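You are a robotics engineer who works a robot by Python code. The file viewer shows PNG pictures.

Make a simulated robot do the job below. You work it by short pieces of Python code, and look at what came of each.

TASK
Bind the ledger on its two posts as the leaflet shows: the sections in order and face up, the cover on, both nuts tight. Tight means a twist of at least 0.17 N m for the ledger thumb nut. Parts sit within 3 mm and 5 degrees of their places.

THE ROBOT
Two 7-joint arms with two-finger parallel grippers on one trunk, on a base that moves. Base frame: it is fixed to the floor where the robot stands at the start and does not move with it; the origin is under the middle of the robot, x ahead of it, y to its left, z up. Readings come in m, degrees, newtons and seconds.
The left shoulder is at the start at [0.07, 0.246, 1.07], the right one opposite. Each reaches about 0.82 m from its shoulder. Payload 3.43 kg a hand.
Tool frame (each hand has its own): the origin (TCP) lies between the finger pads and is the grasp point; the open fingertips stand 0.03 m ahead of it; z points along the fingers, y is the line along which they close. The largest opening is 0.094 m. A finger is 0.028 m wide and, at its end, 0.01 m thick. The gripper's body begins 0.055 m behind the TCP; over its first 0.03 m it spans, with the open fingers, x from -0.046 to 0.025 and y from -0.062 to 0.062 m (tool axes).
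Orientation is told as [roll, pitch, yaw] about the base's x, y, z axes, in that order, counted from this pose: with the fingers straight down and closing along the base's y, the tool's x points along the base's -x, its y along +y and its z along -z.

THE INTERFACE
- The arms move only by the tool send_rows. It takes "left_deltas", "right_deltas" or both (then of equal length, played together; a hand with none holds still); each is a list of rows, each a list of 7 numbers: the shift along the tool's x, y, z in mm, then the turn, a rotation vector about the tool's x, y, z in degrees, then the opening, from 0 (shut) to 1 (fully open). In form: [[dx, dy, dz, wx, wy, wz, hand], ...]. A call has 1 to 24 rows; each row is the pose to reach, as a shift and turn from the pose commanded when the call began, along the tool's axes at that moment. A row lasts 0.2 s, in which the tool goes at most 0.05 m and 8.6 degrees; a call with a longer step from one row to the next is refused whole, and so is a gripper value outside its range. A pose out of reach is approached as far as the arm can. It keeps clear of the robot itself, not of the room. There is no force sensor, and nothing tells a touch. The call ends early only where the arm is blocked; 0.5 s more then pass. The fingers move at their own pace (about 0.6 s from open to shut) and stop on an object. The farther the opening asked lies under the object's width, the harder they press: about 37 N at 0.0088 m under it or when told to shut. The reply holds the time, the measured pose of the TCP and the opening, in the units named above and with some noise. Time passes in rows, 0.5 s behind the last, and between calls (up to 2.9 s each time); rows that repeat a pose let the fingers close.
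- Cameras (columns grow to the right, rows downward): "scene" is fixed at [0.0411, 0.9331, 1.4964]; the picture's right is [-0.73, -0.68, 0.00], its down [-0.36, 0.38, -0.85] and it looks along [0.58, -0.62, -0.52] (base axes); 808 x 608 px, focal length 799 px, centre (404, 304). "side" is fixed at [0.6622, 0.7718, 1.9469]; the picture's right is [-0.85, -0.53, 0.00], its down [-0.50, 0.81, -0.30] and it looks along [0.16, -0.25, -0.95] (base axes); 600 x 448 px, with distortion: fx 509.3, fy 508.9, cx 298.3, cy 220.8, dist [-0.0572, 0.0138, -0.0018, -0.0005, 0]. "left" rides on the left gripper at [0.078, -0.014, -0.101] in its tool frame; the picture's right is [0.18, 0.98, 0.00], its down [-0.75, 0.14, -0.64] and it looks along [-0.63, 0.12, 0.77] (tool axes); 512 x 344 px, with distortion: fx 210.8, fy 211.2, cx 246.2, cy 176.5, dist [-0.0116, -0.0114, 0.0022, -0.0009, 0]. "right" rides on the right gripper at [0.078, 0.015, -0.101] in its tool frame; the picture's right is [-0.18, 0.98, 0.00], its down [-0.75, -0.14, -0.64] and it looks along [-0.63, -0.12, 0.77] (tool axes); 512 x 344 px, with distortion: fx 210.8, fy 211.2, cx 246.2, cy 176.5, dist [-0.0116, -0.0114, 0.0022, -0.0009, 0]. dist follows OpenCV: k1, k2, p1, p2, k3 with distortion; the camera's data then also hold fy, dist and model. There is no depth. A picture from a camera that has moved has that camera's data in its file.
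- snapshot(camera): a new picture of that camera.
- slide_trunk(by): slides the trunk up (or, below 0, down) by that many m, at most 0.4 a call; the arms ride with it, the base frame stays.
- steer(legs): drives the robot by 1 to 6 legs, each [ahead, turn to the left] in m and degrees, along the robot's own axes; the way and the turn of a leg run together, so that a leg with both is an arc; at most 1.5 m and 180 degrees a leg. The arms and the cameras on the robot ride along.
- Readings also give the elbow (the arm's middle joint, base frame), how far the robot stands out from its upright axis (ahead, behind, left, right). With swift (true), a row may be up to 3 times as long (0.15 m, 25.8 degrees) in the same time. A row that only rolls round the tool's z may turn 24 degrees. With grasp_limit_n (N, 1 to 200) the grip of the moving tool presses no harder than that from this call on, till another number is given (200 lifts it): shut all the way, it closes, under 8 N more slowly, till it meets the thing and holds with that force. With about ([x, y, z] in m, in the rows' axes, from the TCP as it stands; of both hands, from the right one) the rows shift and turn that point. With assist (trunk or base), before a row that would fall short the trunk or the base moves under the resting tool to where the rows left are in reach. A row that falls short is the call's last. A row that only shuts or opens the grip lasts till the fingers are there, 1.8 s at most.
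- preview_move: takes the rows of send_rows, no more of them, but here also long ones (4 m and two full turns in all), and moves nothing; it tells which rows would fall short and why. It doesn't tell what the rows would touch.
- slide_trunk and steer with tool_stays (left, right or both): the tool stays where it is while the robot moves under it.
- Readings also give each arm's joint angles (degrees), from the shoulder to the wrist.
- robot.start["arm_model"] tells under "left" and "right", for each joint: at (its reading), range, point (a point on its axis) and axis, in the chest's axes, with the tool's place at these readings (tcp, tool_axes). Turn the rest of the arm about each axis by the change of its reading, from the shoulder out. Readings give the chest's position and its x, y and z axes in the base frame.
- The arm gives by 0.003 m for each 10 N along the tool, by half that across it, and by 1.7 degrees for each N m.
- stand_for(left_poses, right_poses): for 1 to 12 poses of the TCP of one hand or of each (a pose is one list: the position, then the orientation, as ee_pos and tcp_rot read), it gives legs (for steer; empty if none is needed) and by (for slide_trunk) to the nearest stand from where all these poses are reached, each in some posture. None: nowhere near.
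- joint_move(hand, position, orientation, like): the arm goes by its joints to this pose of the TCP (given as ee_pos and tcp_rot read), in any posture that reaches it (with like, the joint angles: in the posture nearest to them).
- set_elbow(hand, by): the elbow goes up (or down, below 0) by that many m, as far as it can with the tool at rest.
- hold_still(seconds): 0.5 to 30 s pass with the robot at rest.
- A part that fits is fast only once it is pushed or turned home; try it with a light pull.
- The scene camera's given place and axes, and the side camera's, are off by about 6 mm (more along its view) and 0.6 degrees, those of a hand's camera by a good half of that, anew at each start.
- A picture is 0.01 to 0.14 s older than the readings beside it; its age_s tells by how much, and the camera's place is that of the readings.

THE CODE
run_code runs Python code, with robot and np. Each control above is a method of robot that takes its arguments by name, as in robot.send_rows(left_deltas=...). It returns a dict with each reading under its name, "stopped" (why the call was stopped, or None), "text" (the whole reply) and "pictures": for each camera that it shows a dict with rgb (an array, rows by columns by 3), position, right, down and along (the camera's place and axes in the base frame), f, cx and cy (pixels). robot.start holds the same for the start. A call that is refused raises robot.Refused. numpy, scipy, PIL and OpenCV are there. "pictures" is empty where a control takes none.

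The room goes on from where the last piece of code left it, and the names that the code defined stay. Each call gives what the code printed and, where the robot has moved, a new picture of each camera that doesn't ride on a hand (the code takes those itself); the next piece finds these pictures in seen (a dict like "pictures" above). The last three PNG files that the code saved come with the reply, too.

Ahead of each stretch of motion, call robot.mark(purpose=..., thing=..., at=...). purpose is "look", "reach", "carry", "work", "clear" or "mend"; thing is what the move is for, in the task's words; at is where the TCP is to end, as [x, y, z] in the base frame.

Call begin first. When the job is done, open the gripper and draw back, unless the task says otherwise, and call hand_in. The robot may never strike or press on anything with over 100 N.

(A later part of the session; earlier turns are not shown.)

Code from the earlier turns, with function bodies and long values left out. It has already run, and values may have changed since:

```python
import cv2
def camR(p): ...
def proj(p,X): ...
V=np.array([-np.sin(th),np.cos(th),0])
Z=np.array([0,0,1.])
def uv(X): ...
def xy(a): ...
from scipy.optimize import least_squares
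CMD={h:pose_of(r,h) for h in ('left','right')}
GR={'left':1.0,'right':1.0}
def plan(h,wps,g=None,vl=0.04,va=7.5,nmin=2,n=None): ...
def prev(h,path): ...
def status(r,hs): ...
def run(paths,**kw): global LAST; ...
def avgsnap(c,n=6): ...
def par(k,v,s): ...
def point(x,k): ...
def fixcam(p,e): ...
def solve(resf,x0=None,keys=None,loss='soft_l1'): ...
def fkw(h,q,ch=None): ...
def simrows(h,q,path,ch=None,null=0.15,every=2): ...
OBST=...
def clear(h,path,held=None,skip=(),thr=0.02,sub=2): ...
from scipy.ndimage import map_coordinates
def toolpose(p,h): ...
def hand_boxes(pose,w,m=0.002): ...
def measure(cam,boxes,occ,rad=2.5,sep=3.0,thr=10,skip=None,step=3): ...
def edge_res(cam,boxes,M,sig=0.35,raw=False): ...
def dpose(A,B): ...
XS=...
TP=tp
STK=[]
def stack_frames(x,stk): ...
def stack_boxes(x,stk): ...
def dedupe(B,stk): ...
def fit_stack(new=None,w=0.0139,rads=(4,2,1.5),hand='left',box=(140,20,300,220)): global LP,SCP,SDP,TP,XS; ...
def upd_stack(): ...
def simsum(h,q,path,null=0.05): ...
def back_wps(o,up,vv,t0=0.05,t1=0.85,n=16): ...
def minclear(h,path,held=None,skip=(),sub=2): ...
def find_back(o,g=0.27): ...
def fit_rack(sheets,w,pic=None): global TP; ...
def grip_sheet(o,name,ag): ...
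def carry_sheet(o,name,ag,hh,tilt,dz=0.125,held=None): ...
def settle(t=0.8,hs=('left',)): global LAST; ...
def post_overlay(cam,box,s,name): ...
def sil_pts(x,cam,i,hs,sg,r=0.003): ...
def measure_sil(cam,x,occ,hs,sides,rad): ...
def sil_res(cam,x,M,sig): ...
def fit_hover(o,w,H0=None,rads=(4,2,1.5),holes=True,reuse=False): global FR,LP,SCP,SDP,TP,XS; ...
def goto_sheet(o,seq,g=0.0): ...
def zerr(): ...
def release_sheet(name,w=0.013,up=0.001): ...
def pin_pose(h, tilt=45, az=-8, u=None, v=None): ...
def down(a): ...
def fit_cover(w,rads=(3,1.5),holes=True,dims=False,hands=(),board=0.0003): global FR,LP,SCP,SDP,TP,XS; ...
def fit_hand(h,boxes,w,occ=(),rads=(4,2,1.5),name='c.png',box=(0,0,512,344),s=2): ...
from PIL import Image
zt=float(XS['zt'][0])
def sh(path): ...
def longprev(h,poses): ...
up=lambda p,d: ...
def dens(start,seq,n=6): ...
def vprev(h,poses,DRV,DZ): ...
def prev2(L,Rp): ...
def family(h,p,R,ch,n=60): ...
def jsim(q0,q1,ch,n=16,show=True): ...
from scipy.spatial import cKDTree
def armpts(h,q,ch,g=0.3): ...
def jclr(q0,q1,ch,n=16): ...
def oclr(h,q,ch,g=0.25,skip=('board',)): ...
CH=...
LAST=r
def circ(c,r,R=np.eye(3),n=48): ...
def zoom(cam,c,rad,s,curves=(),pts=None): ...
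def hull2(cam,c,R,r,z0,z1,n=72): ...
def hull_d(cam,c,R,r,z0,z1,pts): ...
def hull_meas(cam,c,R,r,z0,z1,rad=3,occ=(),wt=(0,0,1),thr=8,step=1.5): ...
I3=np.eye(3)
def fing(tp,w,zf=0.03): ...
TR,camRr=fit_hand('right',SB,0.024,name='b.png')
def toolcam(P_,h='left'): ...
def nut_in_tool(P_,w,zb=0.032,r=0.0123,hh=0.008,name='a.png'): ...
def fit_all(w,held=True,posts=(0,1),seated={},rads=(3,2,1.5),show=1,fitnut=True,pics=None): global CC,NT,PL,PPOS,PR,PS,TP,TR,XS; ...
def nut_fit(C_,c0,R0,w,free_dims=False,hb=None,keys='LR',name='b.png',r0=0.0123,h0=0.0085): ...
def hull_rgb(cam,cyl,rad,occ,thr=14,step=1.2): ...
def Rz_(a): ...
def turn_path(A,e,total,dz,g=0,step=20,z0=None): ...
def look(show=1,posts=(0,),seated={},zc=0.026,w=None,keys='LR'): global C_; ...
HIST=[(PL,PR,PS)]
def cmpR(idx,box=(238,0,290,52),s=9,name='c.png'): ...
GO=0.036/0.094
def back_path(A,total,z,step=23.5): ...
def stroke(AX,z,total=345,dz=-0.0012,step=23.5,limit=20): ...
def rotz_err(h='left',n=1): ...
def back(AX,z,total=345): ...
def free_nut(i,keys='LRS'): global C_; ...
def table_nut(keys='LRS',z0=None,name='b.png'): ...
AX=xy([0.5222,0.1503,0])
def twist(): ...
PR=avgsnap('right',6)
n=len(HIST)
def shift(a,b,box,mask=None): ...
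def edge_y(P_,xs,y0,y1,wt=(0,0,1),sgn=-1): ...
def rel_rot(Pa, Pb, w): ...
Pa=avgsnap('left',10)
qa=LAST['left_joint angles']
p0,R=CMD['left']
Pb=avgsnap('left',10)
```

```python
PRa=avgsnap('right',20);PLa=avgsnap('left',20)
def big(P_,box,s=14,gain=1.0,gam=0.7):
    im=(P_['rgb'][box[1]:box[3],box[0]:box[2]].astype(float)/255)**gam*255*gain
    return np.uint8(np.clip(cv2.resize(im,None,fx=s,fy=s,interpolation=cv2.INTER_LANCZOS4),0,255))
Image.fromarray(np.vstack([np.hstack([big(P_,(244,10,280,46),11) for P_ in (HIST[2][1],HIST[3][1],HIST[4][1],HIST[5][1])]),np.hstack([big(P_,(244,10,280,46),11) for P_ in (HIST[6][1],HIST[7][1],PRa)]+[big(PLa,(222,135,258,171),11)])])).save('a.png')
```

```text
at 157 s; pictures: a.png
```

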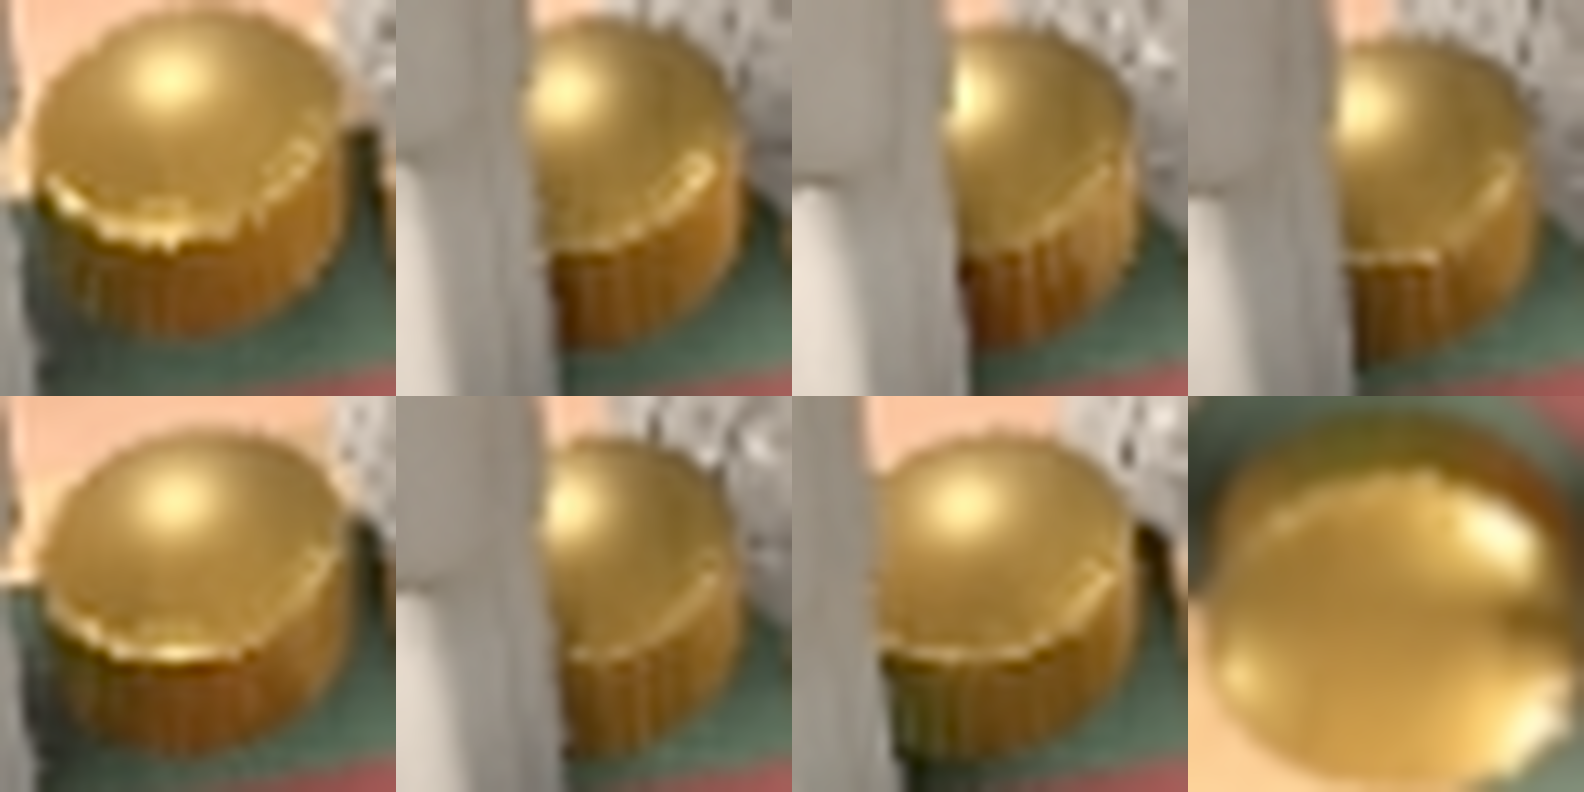

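```python
from scipy.ndimage import gaussian_filter1d
camK=CC[0]['R'];cK=xy([0.5236,0.151,0.8407])
def knurl(P_,cam,c,d,phi=np.arange(-25,55,0.5)):
    az=np.arctan2(*(np.array(cam['position'])-c)[[1,0]]);t=az+np.radians(phi);im=P_['rgb'].astype(float)[...,:2].sum(2);o=[]
    for h in np.linspace(-0.003,0.002,9):
        q=proj(cam,c+np.c_[np.cos(t)*.0121,np.sin(t)*.0121,0*t+h])+d;o.append(map_coordinates(im,[q[:,1],q[:,0]],order=5))
    s=np.mean(o,0);s=s/gaussian_filter1d(s,14,mode='nearest')-1;return phi,s
pics=[H_[1] for H_ in HIST]+[PRa];S_=[]
for i,P_ in enumerate(pics):
    d=shift(HIST[6][1],P_,(268,31,279,45))
    dx=shift(HIST[6][1],P_,(272,40,292,60))[0]/2+shift(HIST[6][1],P_,(165,40,196,62))[0]/2
    dy=edge_y(P_,(263,268),36,45,(1,-1,0))-41.32
    phi,s=knurl(P_,camK,cK,np.array([dx,dy]));S_.append(s);wn=np.hanning(len(phi))
    Ns=np.arange(20,70);A=np.array([(wn*s*np.exp(-1j*n*np.radians(phi))).sum()/wn.sum()*2 for n in Ns])
    print(i,round(dx,2),round(dy,2),'peak N',Ns[np.abs(A).argmax()],round(np.abs(A).max(),3),[(n,round(abs(A[n-20]),3),round(np.degrees(np.angle(A[n-20])))) for n in (32,36,40,48)])
im=np.vstack([np.tile(np.clip(128+s*900,0,255),(30,1)) for s in S_]);Image.fromarray(np.uint8(cv2.resize(im,None,fx=6,fy=2,interpolation=cv2.INTER_NEAREST))).save('a.png')
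```

```text
0 -0.27 -2.57 peak N 32 0.046 [(32, np.float64(0.046), -162), (36, np.float64(0.024), 140), (40, np.float64(0.014), 17), (48, np.float64(0.006), -58)]
1 0.31 -2.0 peak N 23 0.057 [(32, np.float64(0.02), 152), (36, np.float64(0.02), 130), (40, np.float64(0.01), 154), (48, np.float64(0.004), -125)]
2 -0.32 -1.95 peak N 29 0.015 [(32, np.float64(0.012), -143), (36, np.float64(0.008), 118), (40, np.float64(0.006), 52), (48, np.float64(0.002), -128)]
3 -0.29 -0.82 peak N 27 0.052 [(32, np.float64(0.029), 73), (36, np.float64(0.012), 7), (40, np.float64(0.002), -78), (48, np.float64(0.003), 112)]
4 -0.3 -0.61 peak N 27 0.079 [(32, np.float64(0.05), -58), (36, np.float64(0.032), -137), (40, np.float64(0.023), 167), (48, np.float64(0.001), 71)]
5 0.01 0.05 peak N 29 0.058 [(32, np.float64(0.046), 163), (36, np.float64(0.016), 116), (40, np.float64(0.014), 15), (48, np.float64(0.007), -2)]
6 0.0 -0.0 peak N 27 0.022 [(32, np.float64(0.015), 174), (36, np.float64(0.009), 115), (40, np.float64(0.008), 53), (48, np.float64(0.002), -23)]
7 -0.26 0.21 peak N 32 0.044 [(32, np.float64(0.044), -175), (36, np.float64(0.026), 131), (40, np.float64(0.011), 28), (48, np.float64(0.006), -66)]
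8 -0.32 -0.0 peak N 28 0.021 [(32, np.float64(0.013), -167), (36, np.float64(0.009), 81), (40, np.float64(0.008), 39), (48, np.float64(0.002), -134)]
at 157 s; pictures: a.png
```

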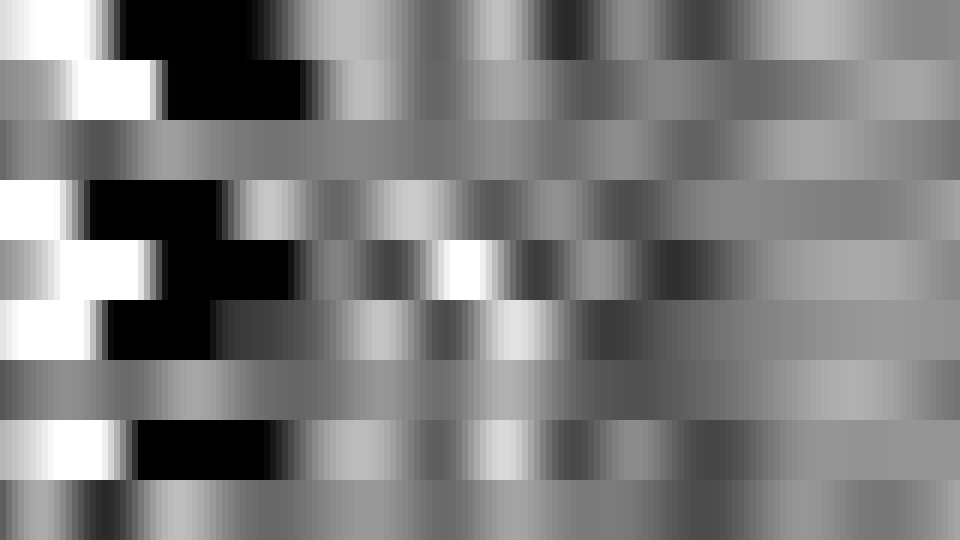

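```python
AX=xy([0.5225,0.1508,0])
back(AX,0.8659,total=210)
stroke(AX,0.8659,total=62,dz=0,step=16,limit=200)
twist();PRb=avgsnap('right',20);HIST.append((None,PRb,None))
def phase(P_,ref,cam,c,ey,ex,boxes=((272,40,292,60),(165,40,196,62)),phi=np.arange(-25,55,0.5),lo=2):
    sh_=np.mean([shift(ref,P_,b) for b in boxes],0);e=edge_y(P_,ex,ey[0],ey[1],(1,-1,0));dy=e-edge_y(ref,ex,ey[0],ey[1],(1,-1,0))
    phi,s=knurl(P_,cam,c,np.array([sh_[0],dy]),phi);m=(phi>lo)&(phi<lo+38);wn=np.hanning(m.sum()+8)[4:-4]
    A=(wn*(s[m]-np.average(s[m],weights=wn))*np.exp(-1j*32*np.radians(phi[m]))).sum()/wn.sum()*2
    return 'amp %.3f phase %d dy %.2f (scene %.2f)'%(abs(A),np.degrees(np.angle(A)),dy,sh_[1])
for i,P_ in enumerate(pics+[PRb]): print(i,phase(P_,HIST[6][1],camK,cK,(36,45),(263,268)),round(edge_y(P_,(259,262),7,18,(-0.3,0.0,1)),2))
Image.fromarray(np.hstack([big(P_,(238,4,286,52),10) for P_ in (HIST[6][1],PRa,PRb)])).save('a.png')
```

```text
left uv [0.5217 0.1515 0.8661] err mm [-0.8  0.7  0.2] rot err [ 0.18 -0.09 -0.1 ] w 0.0362 q [139.8, 62.3, 14.2, 111.8, -61.2, -65.5, 40.9] elbow [ 0.32 -0.05  1.24]
t 160.1 stopped None chest [ 0.7318 -0.3885  1.1476] ["left joints allow a turn about the tool's z of: [220.0, -230.0]"]
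left uv [0.5219 0.1516 0.8658] err mm [-0.6  0.8 -0.1] rot err [0.1 0.1 0.1] w 0.0236 q [134.6, 68.1, 22.3, 111.7, -64.0, -72.2, -17.5] elbow [ 0.31 -0.05  1.21]
t 162.3 stopped None chest [ 0.7311 -0.388   1.1497] ["left joints allow a turn about the tool's z of: [160.0, -290.0]"]
twist lag 0.1 (array([-0.41,  0.86, -1.17]), array([-0.01,  0.2 ,  0.14]))
0 amp 0.060 phase -163 dy -2.57 (scene 0.71) 9.55
1 amp 0.031 phase 156 dy -2.00 (scene 0.77) 10.13
2 amp 0.018 phase -147 dy -1.94 (scene 0.71) 9.89
3 amp 0.037 phase 34 dy -0.82 (scene 0.85) 10.9
4 amp 0.075 phase -78 dy -0.61 (scene 0.31) 11.84
5 amp 0.050 phase 132 dy 0.05 (scene 0.17) 13.01
6 amp 0.019 phase 150 dy 0.00 (scene 0.00) 12.57
7 amp 0.058 phase -178 dy 0.21 (scene 0.19) 13.17
8 amp 0.017 phase 165 dy -0.00 (scene -0.03) 13.07
9 amp 0.063 phase 11 dy 0.21 (scene 0.08) 13.05
at 162 s; pictures: scene, side, a.png
```

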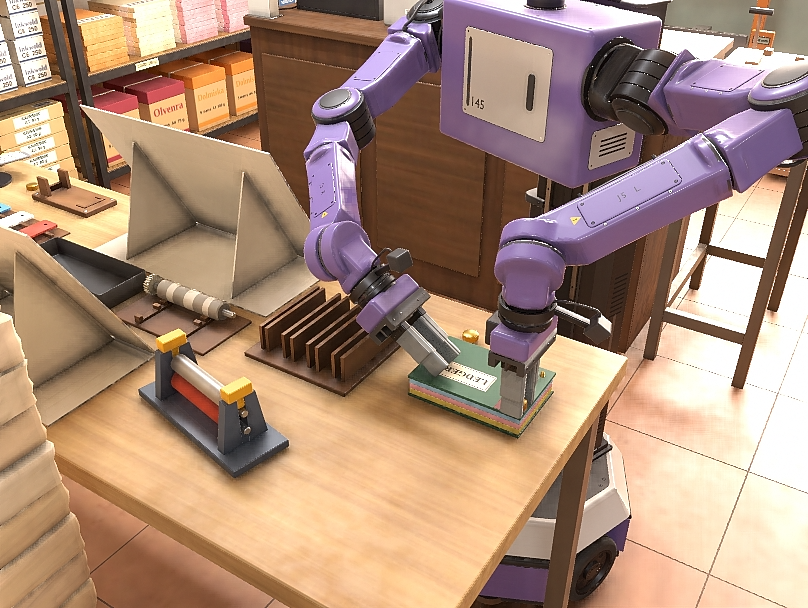

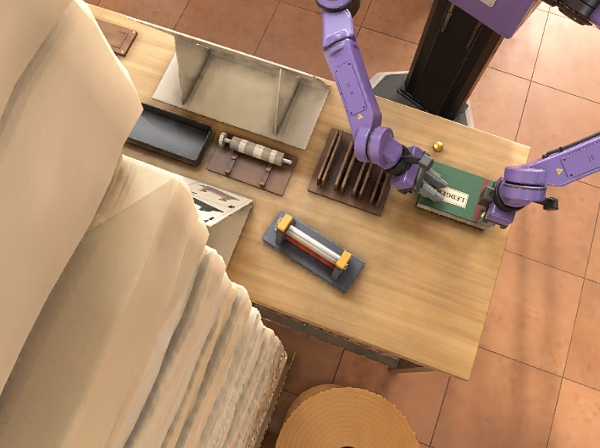

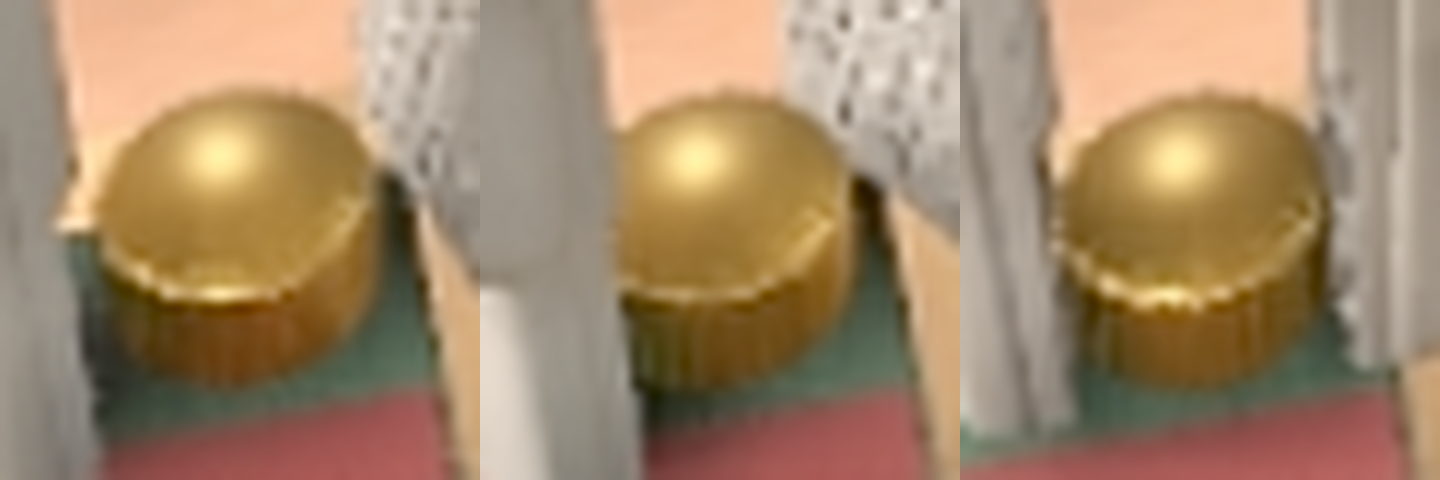

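```python
def more(total,step=14):
    p0,R=CMD['left'];n=int(np.ceil(total/step))+1;wt=np.ones(n);wt[0]=wt[-1]=0.5;s=np.cumsum(wt)/wt.sum()
    robot.mark(purpose="work",thing="thumb nut",at=[float(a) for a in p0])
    return run({'left':[(p0,R@Rz_(total*t),0) for t in s]})
more(28.1);twist();PRc=avgsnap('right',20);HIST.append((None,PRc,None))
for P_ in (PRb,PRc): print(phase(P_,HIST[6][1],camK,cK,(36,45),(263,268)),'|',phase(P_,HIST[6][1],camK,cK,(36,45),(260,265),phi=np.arange(-50,40,0.5),lo=-25),round(edge_y(P_,(259,262),7,18,(-0.3,0.0,1)),2))
Image.fromarray(np.hstack([big(P_,(238,4,286,52),14) for P_ in (PRb,PRc)])).save('a.png')
```

```text
left uv [0.5227 0.1516 0.8659] err mm [0.2 0.8 0. ] rot err [ 0.18 -0.09  0.2 ] w 0.0237 q [132.9, 70.0, 25.2, 111.8, -64.7, -74.6, -44.6] elbow [ 0.3  -0.06  1.2 ]
t 163.6 stopped None chest [ 0.731  -0.3882  1.1484] ["left joints allow a turn about the tool's z of: [130.0, -320.0]"]
twist lag 0.2 (array([-0.78,  0.83, -2.41]), array([0.15, 0.03, 0.19]))
amp 0.063 phase 11 dy 0.21 (scene 0.08) | amp 0.009 phase -131 dy 0.19 (scene 0.08) 13.05
amp 0.087 phase -150 dy 0.21 (scene 1.47) | amp 0.092 phase 76 dy 0.15 (scene 1.47) 13.07
at 164 s; pictures: scene, side, a.png
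```

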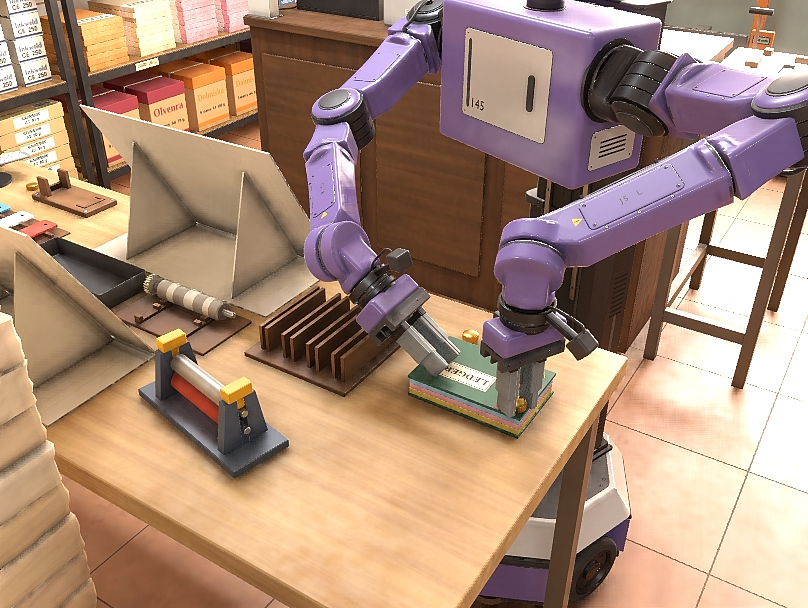

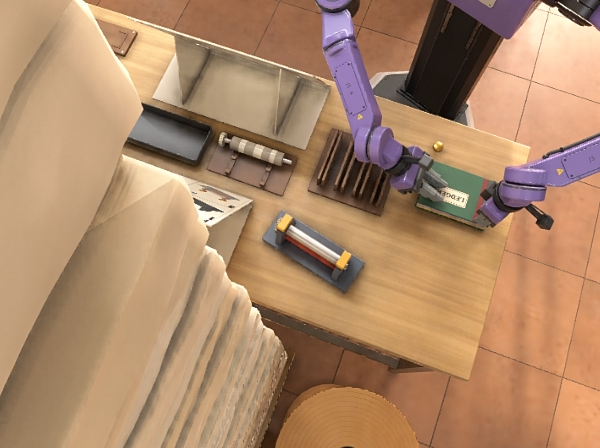

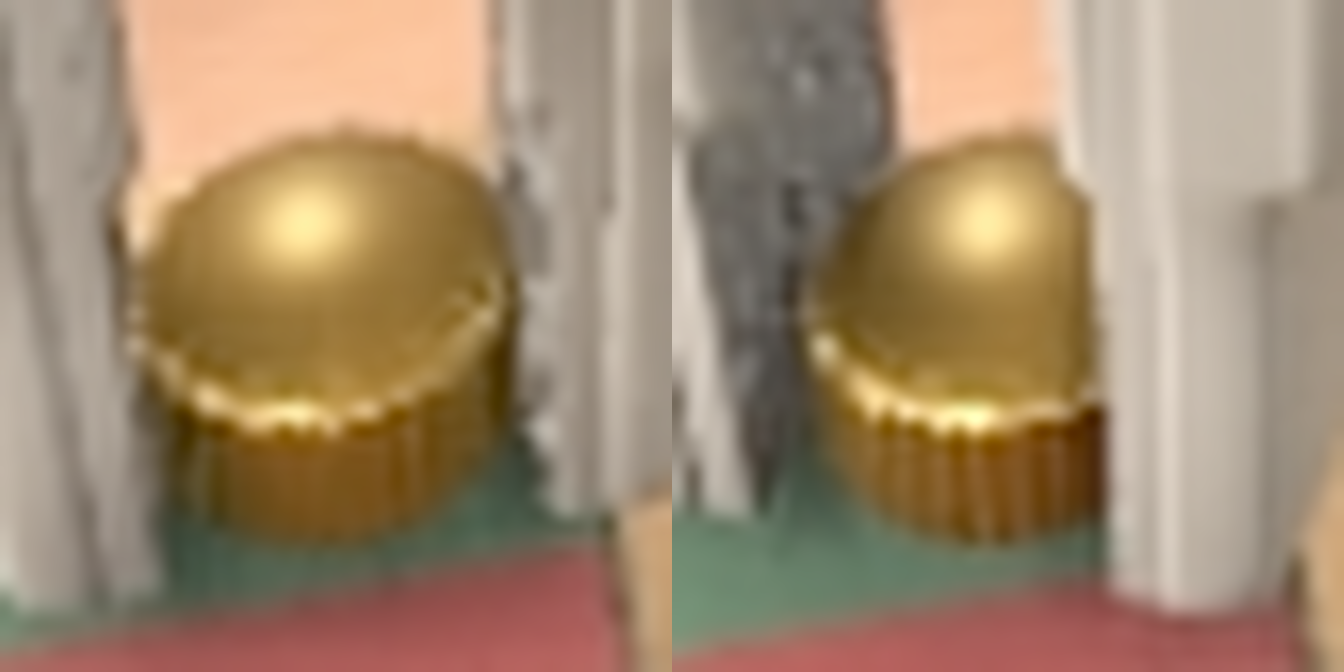

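```python
PSc=avgsnap('scene',10)
p0,R=CMD['left'];robot.mark(purpose="work",thing="thumb nut",at=[float(a) for a in p0])
run({'left':[(p0,R@Rz_(16.9),0)]});twist();PRd=avgsnap('right',20);PSd=avgsnap('scene',10);HIST.append((None,PRd,PSd))
bx=((165,40,196,62),(200,50,235,70))
for P_ in (PRb,PRc,PRd): print([shift(HIST[6][1],P_,b).round(2) for b in bx],phase(P_,HIST[6][1],camK,cK,(36,45),(257,262),boxes=bx,phi=np.arange(-60,10,0.5),lo=-42),round(edge_y(P_,(259,262),7,18,(-0.3,0.0,1)),2))
Image.fromarray(np.vstack([np.hstack([big(P_,(238,4,286,52),14) for P_ in (PRc,PRd)]),np.hstack([big(P_,(503,388,535,420),21) for P_ in (PSc,PSd)])])).save('a.png')
```

```text
left uv [0.5227 0.1512 0.8661] err mm [0.2 0.4 0.2] rot err [ 0.36 -0.21  0.9 ] w 0.0238 q [132.4, 71.0, 26.2, 112.1, -65.3, -75.2, -60.4] elbow [ 0.3  -0.06  1.2 ]
t 164.3 stopped None chest [ 0.7312 -0.3877  1.1484] ["left joints allow a turn about the tool's z of: [110.0, -330.0]"]
twist lag 0.9 (array([-1.09,  0.52,  0.02]), array([ 0.4 , -0.2 ,  0.88]))
[array([-0.24, -0.14]), array([-0.61, -0.04])] amp 0.013 phase -97 dy 0.13 (scene -0.09) 13.05
[array([ 0.12, -0.57]), array([ 5.54, -1.33])] amp 0.087 phase 38 dy 0.15 (scene -0.95) 13.07
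[array([-0.2 , -0.48]), array([10.6 , -2.44])] amp 0.117 phase 2 dy 0.03 (scene -1.46) 17.79
at 164 s; pictures: scene, side, a.png
```

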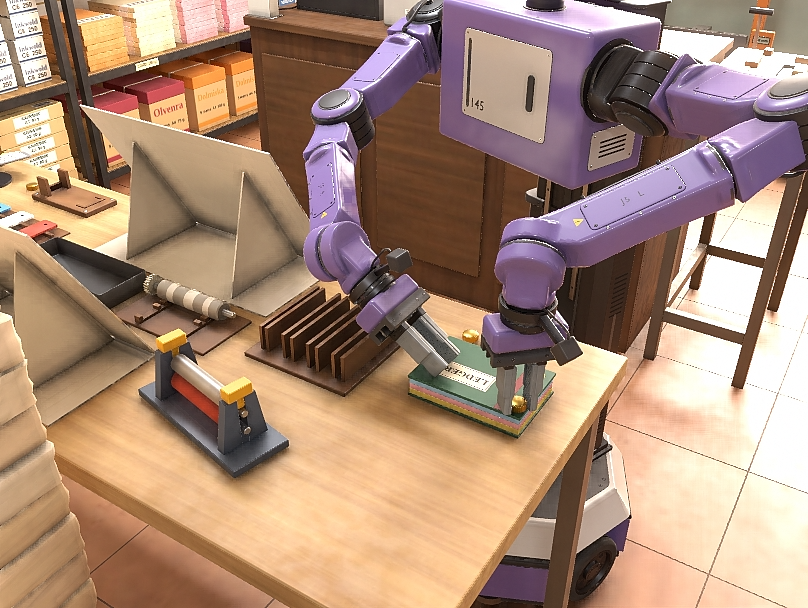

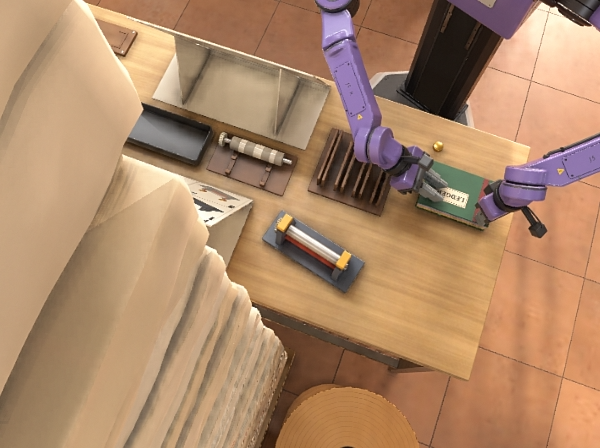

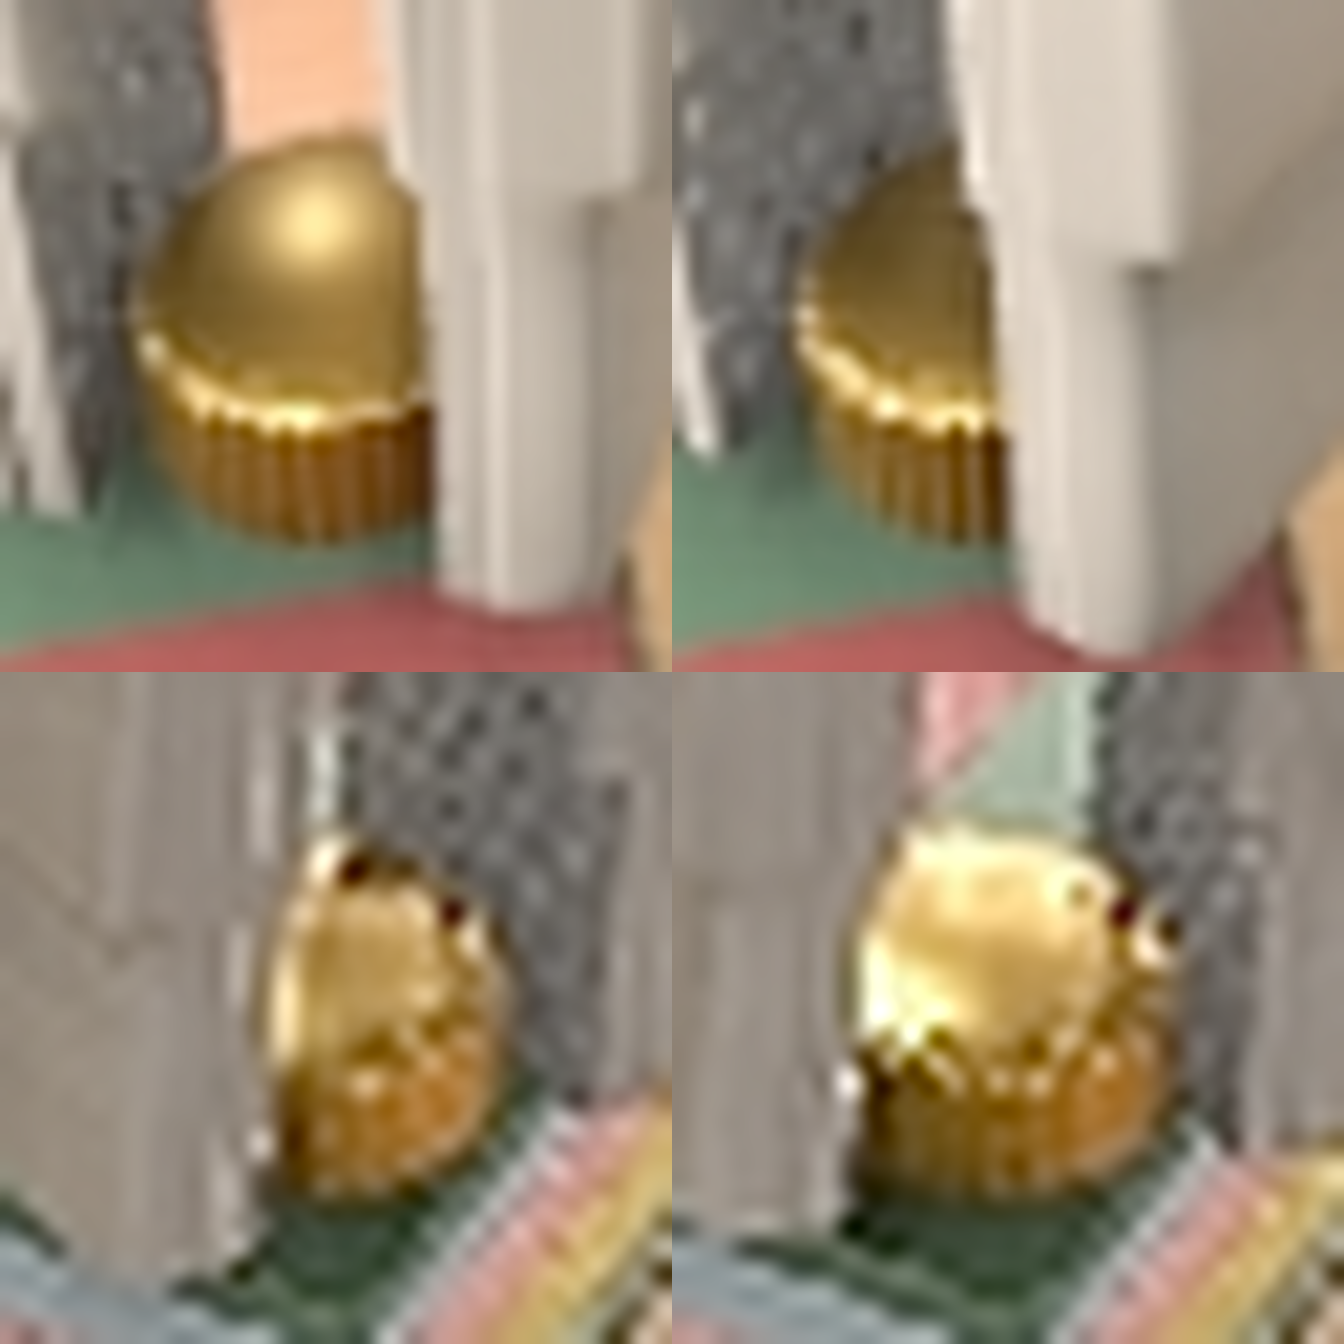

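```python
DONE=[1]
def ang(R): x=uv(R[:,0]);return np.degrees(np.arctan2(x[1],x[0]))%360
def plan_roll(wps,g,vl=0.035,va=19):
    # tool-down path through (pos, angle) waypoints
    from scipy.interpolate import PchipInterpolator
    W=[(CMD['left'][0],A_NOW)]+list(wps)
    d=[max(np.linalg.norm(b[0]-a[0])/vl,abs(b[1]-a[1])/va,1e-3) for a,b in zip(W[:-1],W[1:])];s=np.r_[0,np.cumsum(d)]
    f=PchipInterpolator(s,np.array([[*w_[0],w_[1]] for w_ in W]));N=int(np.ceil(s[-1]))+1
    while True:
        wt=np.ones(N);wt[0]=wt[-1]=0.5;X=np.vstack([f(0),f(np.clip(np.cumsum(wt)/wt.sum(),0,1)*s[-1])]);D=np.diff(X,axis=0)
        if np.linalg.norm(D[:,:3],axis=1).max()<0.045 and np.abs(D[:,3]).max()<23: break
        N+=1
    g0=GR['left'];return [(x[:3],down(x[3]),g0+(g-g0)*min(1,(i+1)/(0.6*N))) for i,x in enumerate(X[1:])]
A_NOW=ang(CMD['left'][1]);print(A_NOW)
q1_=uv(point(XS,'P:1t'));OBST['post1']=([q1_[0]-.0125,q1_[1]-.0125,zt],[q1_[0]+.0125,q1_[1]+.0125,zt+0.046]);OBST.pop('n1',None)
p0,R=CMD['left'];gr0=GR['left'];GR['left']=GO
posN=xy([0.6730,0.0005,zt+0.0385])
path=[(p0,R,GO)]+plan_roll([(p0+Z*0.022,A_NOW+4),(xy([0.545,0.085,0.897]),185),(xy([0.60,0.018,0.895]),235),(xy([0.663,0.0,0.874]),266),(posN+Z*0.016,270),(posN,270)],0.45);GR['left']=gr0
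clear('left',path,skip=('n0',));t=prev('left',path)
ql=np.array(LAST['left_joint angles']);qr=np.array(LAST['right_joint angles']);TRK=cKDTree(armpts('right',qr,CH,0.25));q=ql;o=[]
for a in path: q=simrows('left',q,[a],every=0);o.append(jclr(q,q,CH,1))
print(q.round(),o,uv(fkw('left',q,CH)[2][3]))
```

```text
135.00000000000006
rows 11 close: [((0.0, 0), ('fing', 'post1')), ((0.0028, 0), ('fing', 'board')), ((0.0088, 10), ('fing', 'table'))]
every row is in reach
[124.  38.  30. 132. -79. -53. 114.] [0.072, 0.077, 0.076, 0.074, 0.069, 0.069, 0.075, 0.056, 0.044, 0.04, 0.04] [0.4341 0.0139 1.2625]
at 164 s; pictures: scene, side
```

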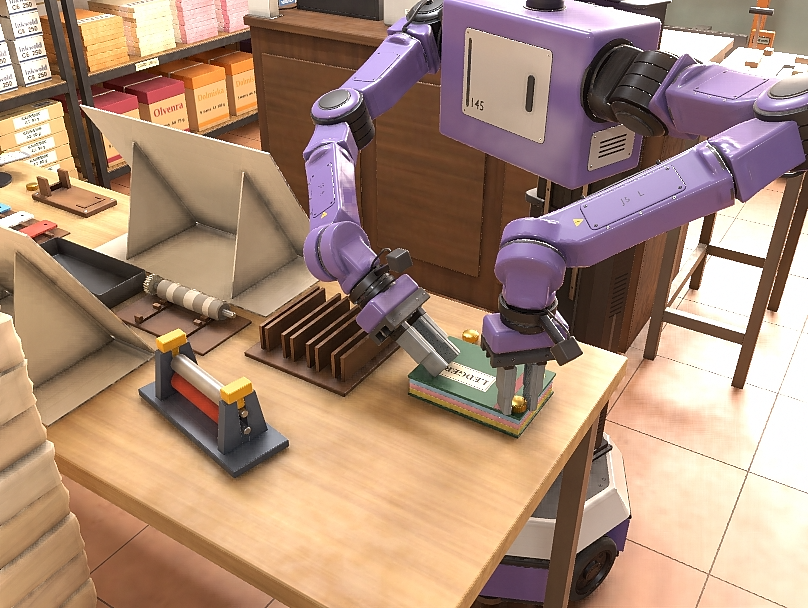

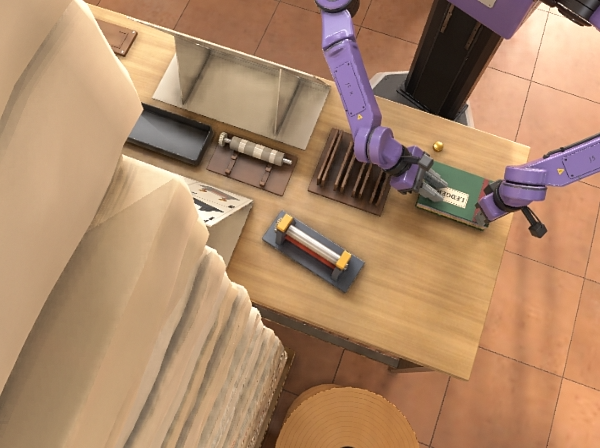

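```python
p0,R=CMD['left'];gr0=GR['left']
robot.mark(purpose="reach",thing="second thumb nut",at=[float(a) for a in posN])
lift=[(p0,R,GO),(p0+Z*0.006,R,GO),(p0+Z*0.017,R,GO)]
sv=CMD['left'];CMD['left']=(p0+Z*0.017,R);GR['left']=GO
mid=plan_roll([(p0+Z*0.030-V*0.010,A_NOW+8),(xy([0.545,0.085,0.898]),185),(xy([0.60,0.018,0.895]),235),(xy([0.663,0.0,0.876]),266),(posN+Z*0.017,270)],0.45,vl=0.03)
CMD['left']=sv;GR['left']=gr0
path=lift+mid+[(posN+Z*d,down(270),0.45) for d in (0.009,0.003,0)]
clear('left',path[2:],skip=('n0',));t=prev('left',path)
if 'every row' in t['text']:
    run({'left':path});status(LAST,('right',))
    PL,PR,PS=avgsnap('left',6),avgsnap('right',5),avgsnap('scene',5)
    Image.fromarray(PL['rgb']).resize((1024,688),Image.BICUBIC).save('a.png')
    Image.fromarray(PR['rgb']).resize((1024,688),Image.BICUBIC).save('b.png')
```

```text
rows 14 close: [((0.0, 0), ('fing', 'post1')), ((0.0088, 13), ('fing', 'table')), ((0.0113, 0), ('fing', 'board'))]
every row is in reach
Traceback (most recent call last):
  File "code124", line 10, in <module>
    run({'left':path});status(LAST,('right',))
    ~~~^^^^^^^^^^^^^^^
  File "code12", line 40, in run
    r=robot.send_rows(**{h+'_deltas':torows(h,p[i:i+24]) for h,p in paths.items()},**kw);LAST=r
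Refused: row 5 steps farther than a row can; nothing moved
at 164 s; pictures: scene, side
```

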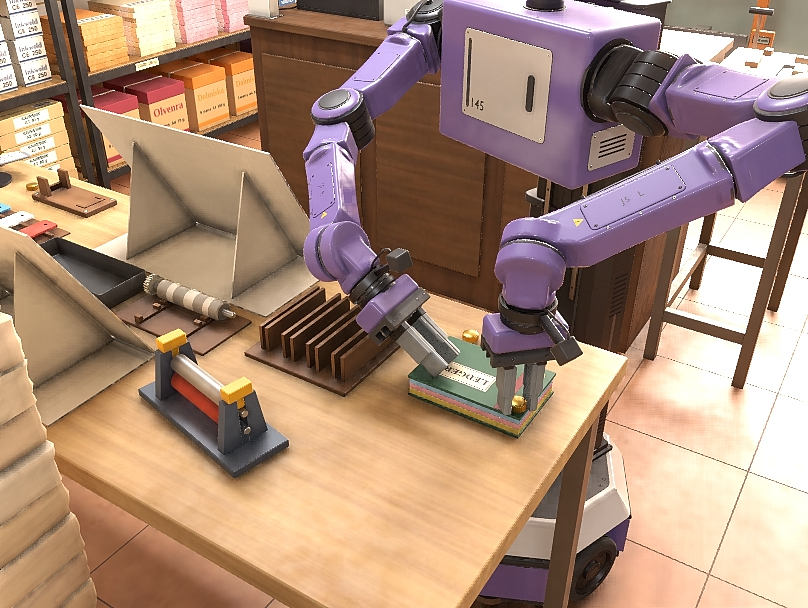

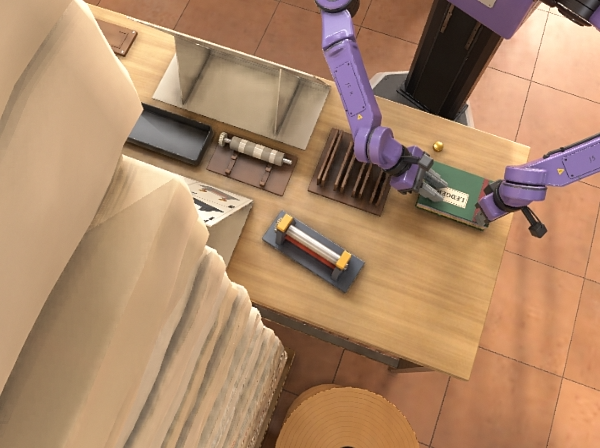

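```python
p0,R=CMD['left'];gr0=GR['left']
lift=[(p0,R,GO),(p0+Z*0.006,down(137),GO),(p0+Z*0.017,down(144),GO)]
sv=CMD['left'];CMD['left']=lift[-1][:2];GR['left']=GO
mid=plan('left',[(p0+Z*0.030-V*0.012,down(158)),(xy([0.545,0.085,0.898]),down(192)),(xy([0.60,0.018,0.895]),down(228)),(xy([0.663,0.0,0.876]),down(258)),(posN+Z*0.015,down(268))],g=0.45,va=8.2)
CMD['left']=sv;GR['left']=gr0
path=lift+mid+[(posN+Z*d,down(270),0.45) for d in (0.008,0.0025,0)]
clear('left',path[2:],skip=('n0',));t=prev('left',path)
if 'every row' in t['text']:
    robot.mark(purpose="reach",thing="second thumb nut",at=[float(a) for a in posN])
    run({'left':path});status(LAST,('right',))
    PL,PR,PS=avgsnap('left',6),avgsnap('right',5),avgsnap('scene',5)
    Image.fromarray(PL['rgb']).resize((1024,688),Image.BICUBIC).save('a.png')
    Image.fromarray(PR['rgb']).resize((1024,688),Image.BICUBIC).save('b.png')
```

```text
rows 21 close: [((0.001, 0), ('fing', 'post1')), ((0.0088, 20), ('fing', 'table')), ((0.0113, 0), ('fing', 'board'))]
every row is in reach
left uv [0.6709 0.0021 0.8364] err mm [-2.1  1.6 -0.7] rot err [ 0.2 -0.1 -0. ] w 0.0426 q [124.7, 38.5, 29.4, 132.5, -79.3, -53.1, 114.4] elbow [0.43 0.01 1.26]
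t 169.5 stopped None chest [ 0.7309 -0.3884  1.1487] ["left joints allow a turn about the tool's z of: [290.0, -60.0]"]
right uv [0.6612 0.1329 0.8626] err mm [ 1.2 -0.7  4.2] rot err [-0.01  0.5   0.07] w 0.0241 q [68.7, -8.8, 89.6, 48.7, 110.6, 60.8, -93.0] elbow [ 1.01 -0.13  1.05]
t 169.5 stopped None chest [ 0.7309 -0.3884  1.1487] ["left joints allow a turn about the tool's z of: [290.0, -60.0]"]
at 169 s; pictures: scene, side, a.png, b.png
```

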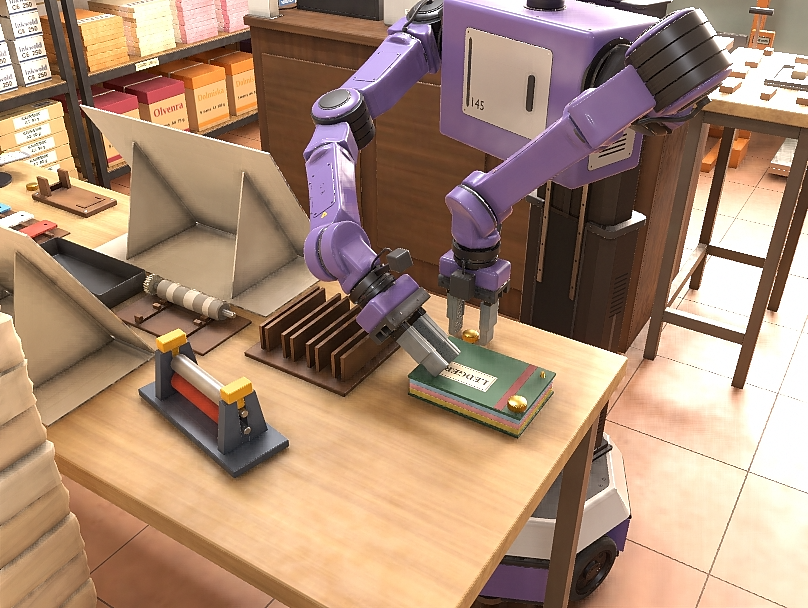

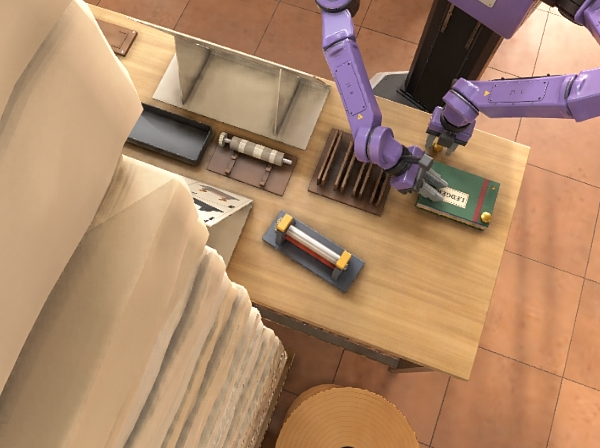

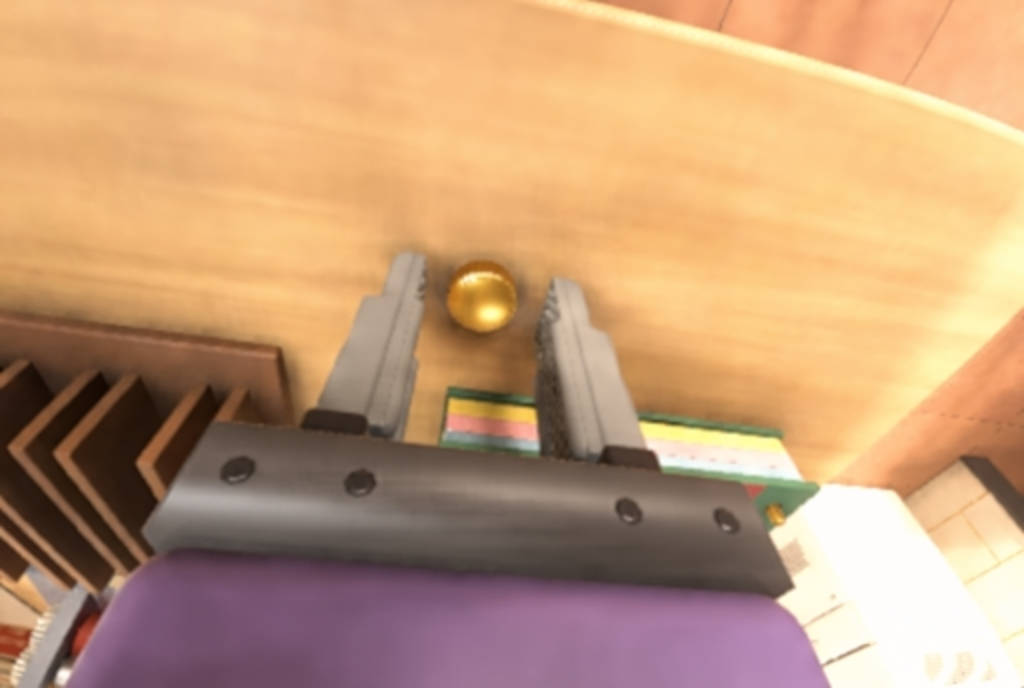

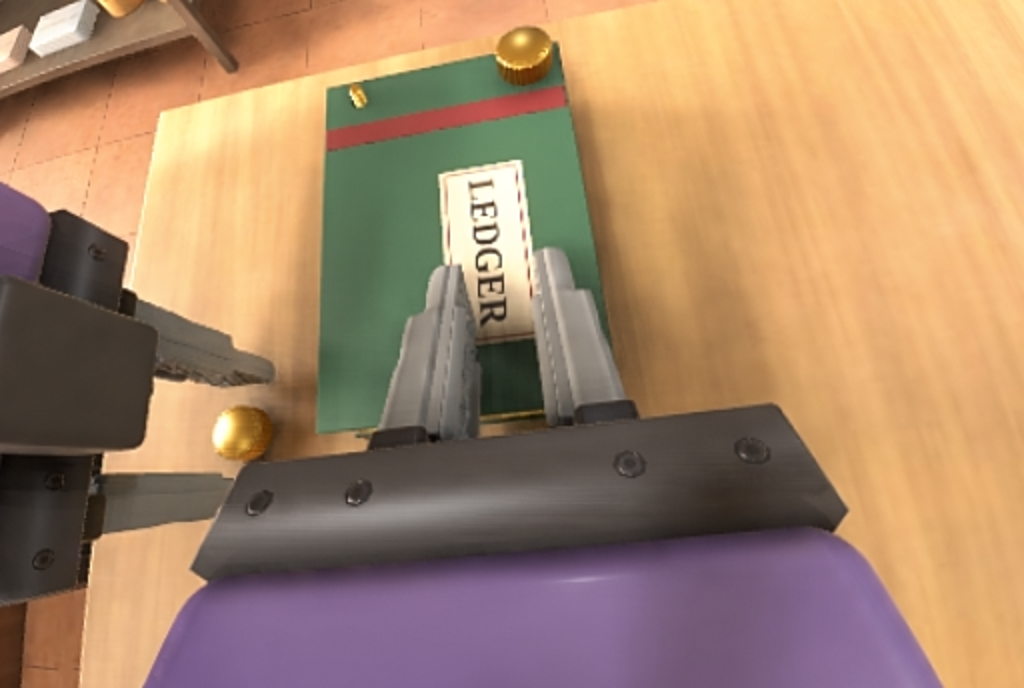

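```python
w=LAST['left_gripper_width']
PT0=fit_all(w,held=False,posts=(0,),seated=[1],show=0,rads=(4,3,2,1.5));C_=CC[0]
def cyl_fit(z,keys,name,hb,blue=False):
    for rad in (4,3,2,1.5):
        cyl=lambda z:(xy(z),I3,0.0121,-0.0045,0.0045)
        PT={k:(hull_meas(C_[k],*cyl(z),rad=rad,occ=hb,thr=6,wt=(-0.3,0,1)) if blue and k=='L' else hull_rgb(C_[k],cyl(z),rad,hb)) for k in keys}
        f=lambda z:np.concatenate([hull_d(C_[k],*cyl(z),PT[k])/0.3 for k in PT])
        z=least_squares(f,z,loss='soft_l1',x_scale=.001).x
    c=xy(z);print(keys,z,{k:len(PT[k]) for k in PT},np.median(np.abs(f(z))).round(2))
    Image.fromarray(np.hstack([zoom(C_[k],c,25,9,[circ(c-Z*.0045,.0121),circ(c+Z*.0045,.0121)],PT[k]) for k in PT])).save(name);return z
hb=hand_boxes(TP,w,0.0012)+hand_boxes(TR,0.024,0.002)
z1=cyl_fit(np.array([*uv(point(XS,'P:1t'))[:2],0.8395]),'RS','b.png',hb);print('nut1 centre over cover',(z1[2]-zt-0.0344)*1000,'post1',uv(point(XS,'P:1t')))
z0=cyl_fit(np.array([0.673,0.0005,zt+0.0055]),'LRS','c.png',hb,True);print('nut0 centre over table',(z0[2]-zt)*1000,'in tool',TP[1].T@(xy(z0)-TP[0]),'tips over table',(TP[0][2]-0.03-zt)*1000)
```

```text
board [0.5101 0.1114 0.0039] moved [-0.0011  0.0007 -0.0083] dp [-0.001  -0.0001 -0.     -0.    ] ph [-0.0011] nt [-0.0015 -0.0013  0.0294] +- [0.001  0.0004 0.0008] sg [-0.0012 -0.0005  0.0015]
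edges {'L': (18, 0.14), 'R': (109, 0.18), 'S': (114, 0.19)} {'Lp0': (13, 0.26), 'Rp0': (29, 0.17), 'Sp0': (18, 0.27)}
L true-cmd (array([-0.54, -0.85, -1.43]), array([ 0.31, -0.06, -0.01])) R (array([ 1.08, -0.9 ,  4.64]), array([ 0.08,  0.54, -0.03]))
tool axis tip - post top mm [150.31 -71.43 -33.1 ] nut - post [151.61 -69.91 -33.09]
RS [0.5215 0.1517 0.8393] {'R': 77, 'S': 50} 0.51
nut1 centre over cover 6.308619711009253 post1 [0.5229 0.1516 0.8404]
LRS [0.6726 0.0004 0.8041] {'L': 54, 'R': 40, 'S': 29} 0.93
nut0 centre over table 5.564956993892811 in tool [-0.0006 -0.0001  0.0315] tips over table 7.065305590640447
at 169 s; pictures: a.png, b.png, c.png
```

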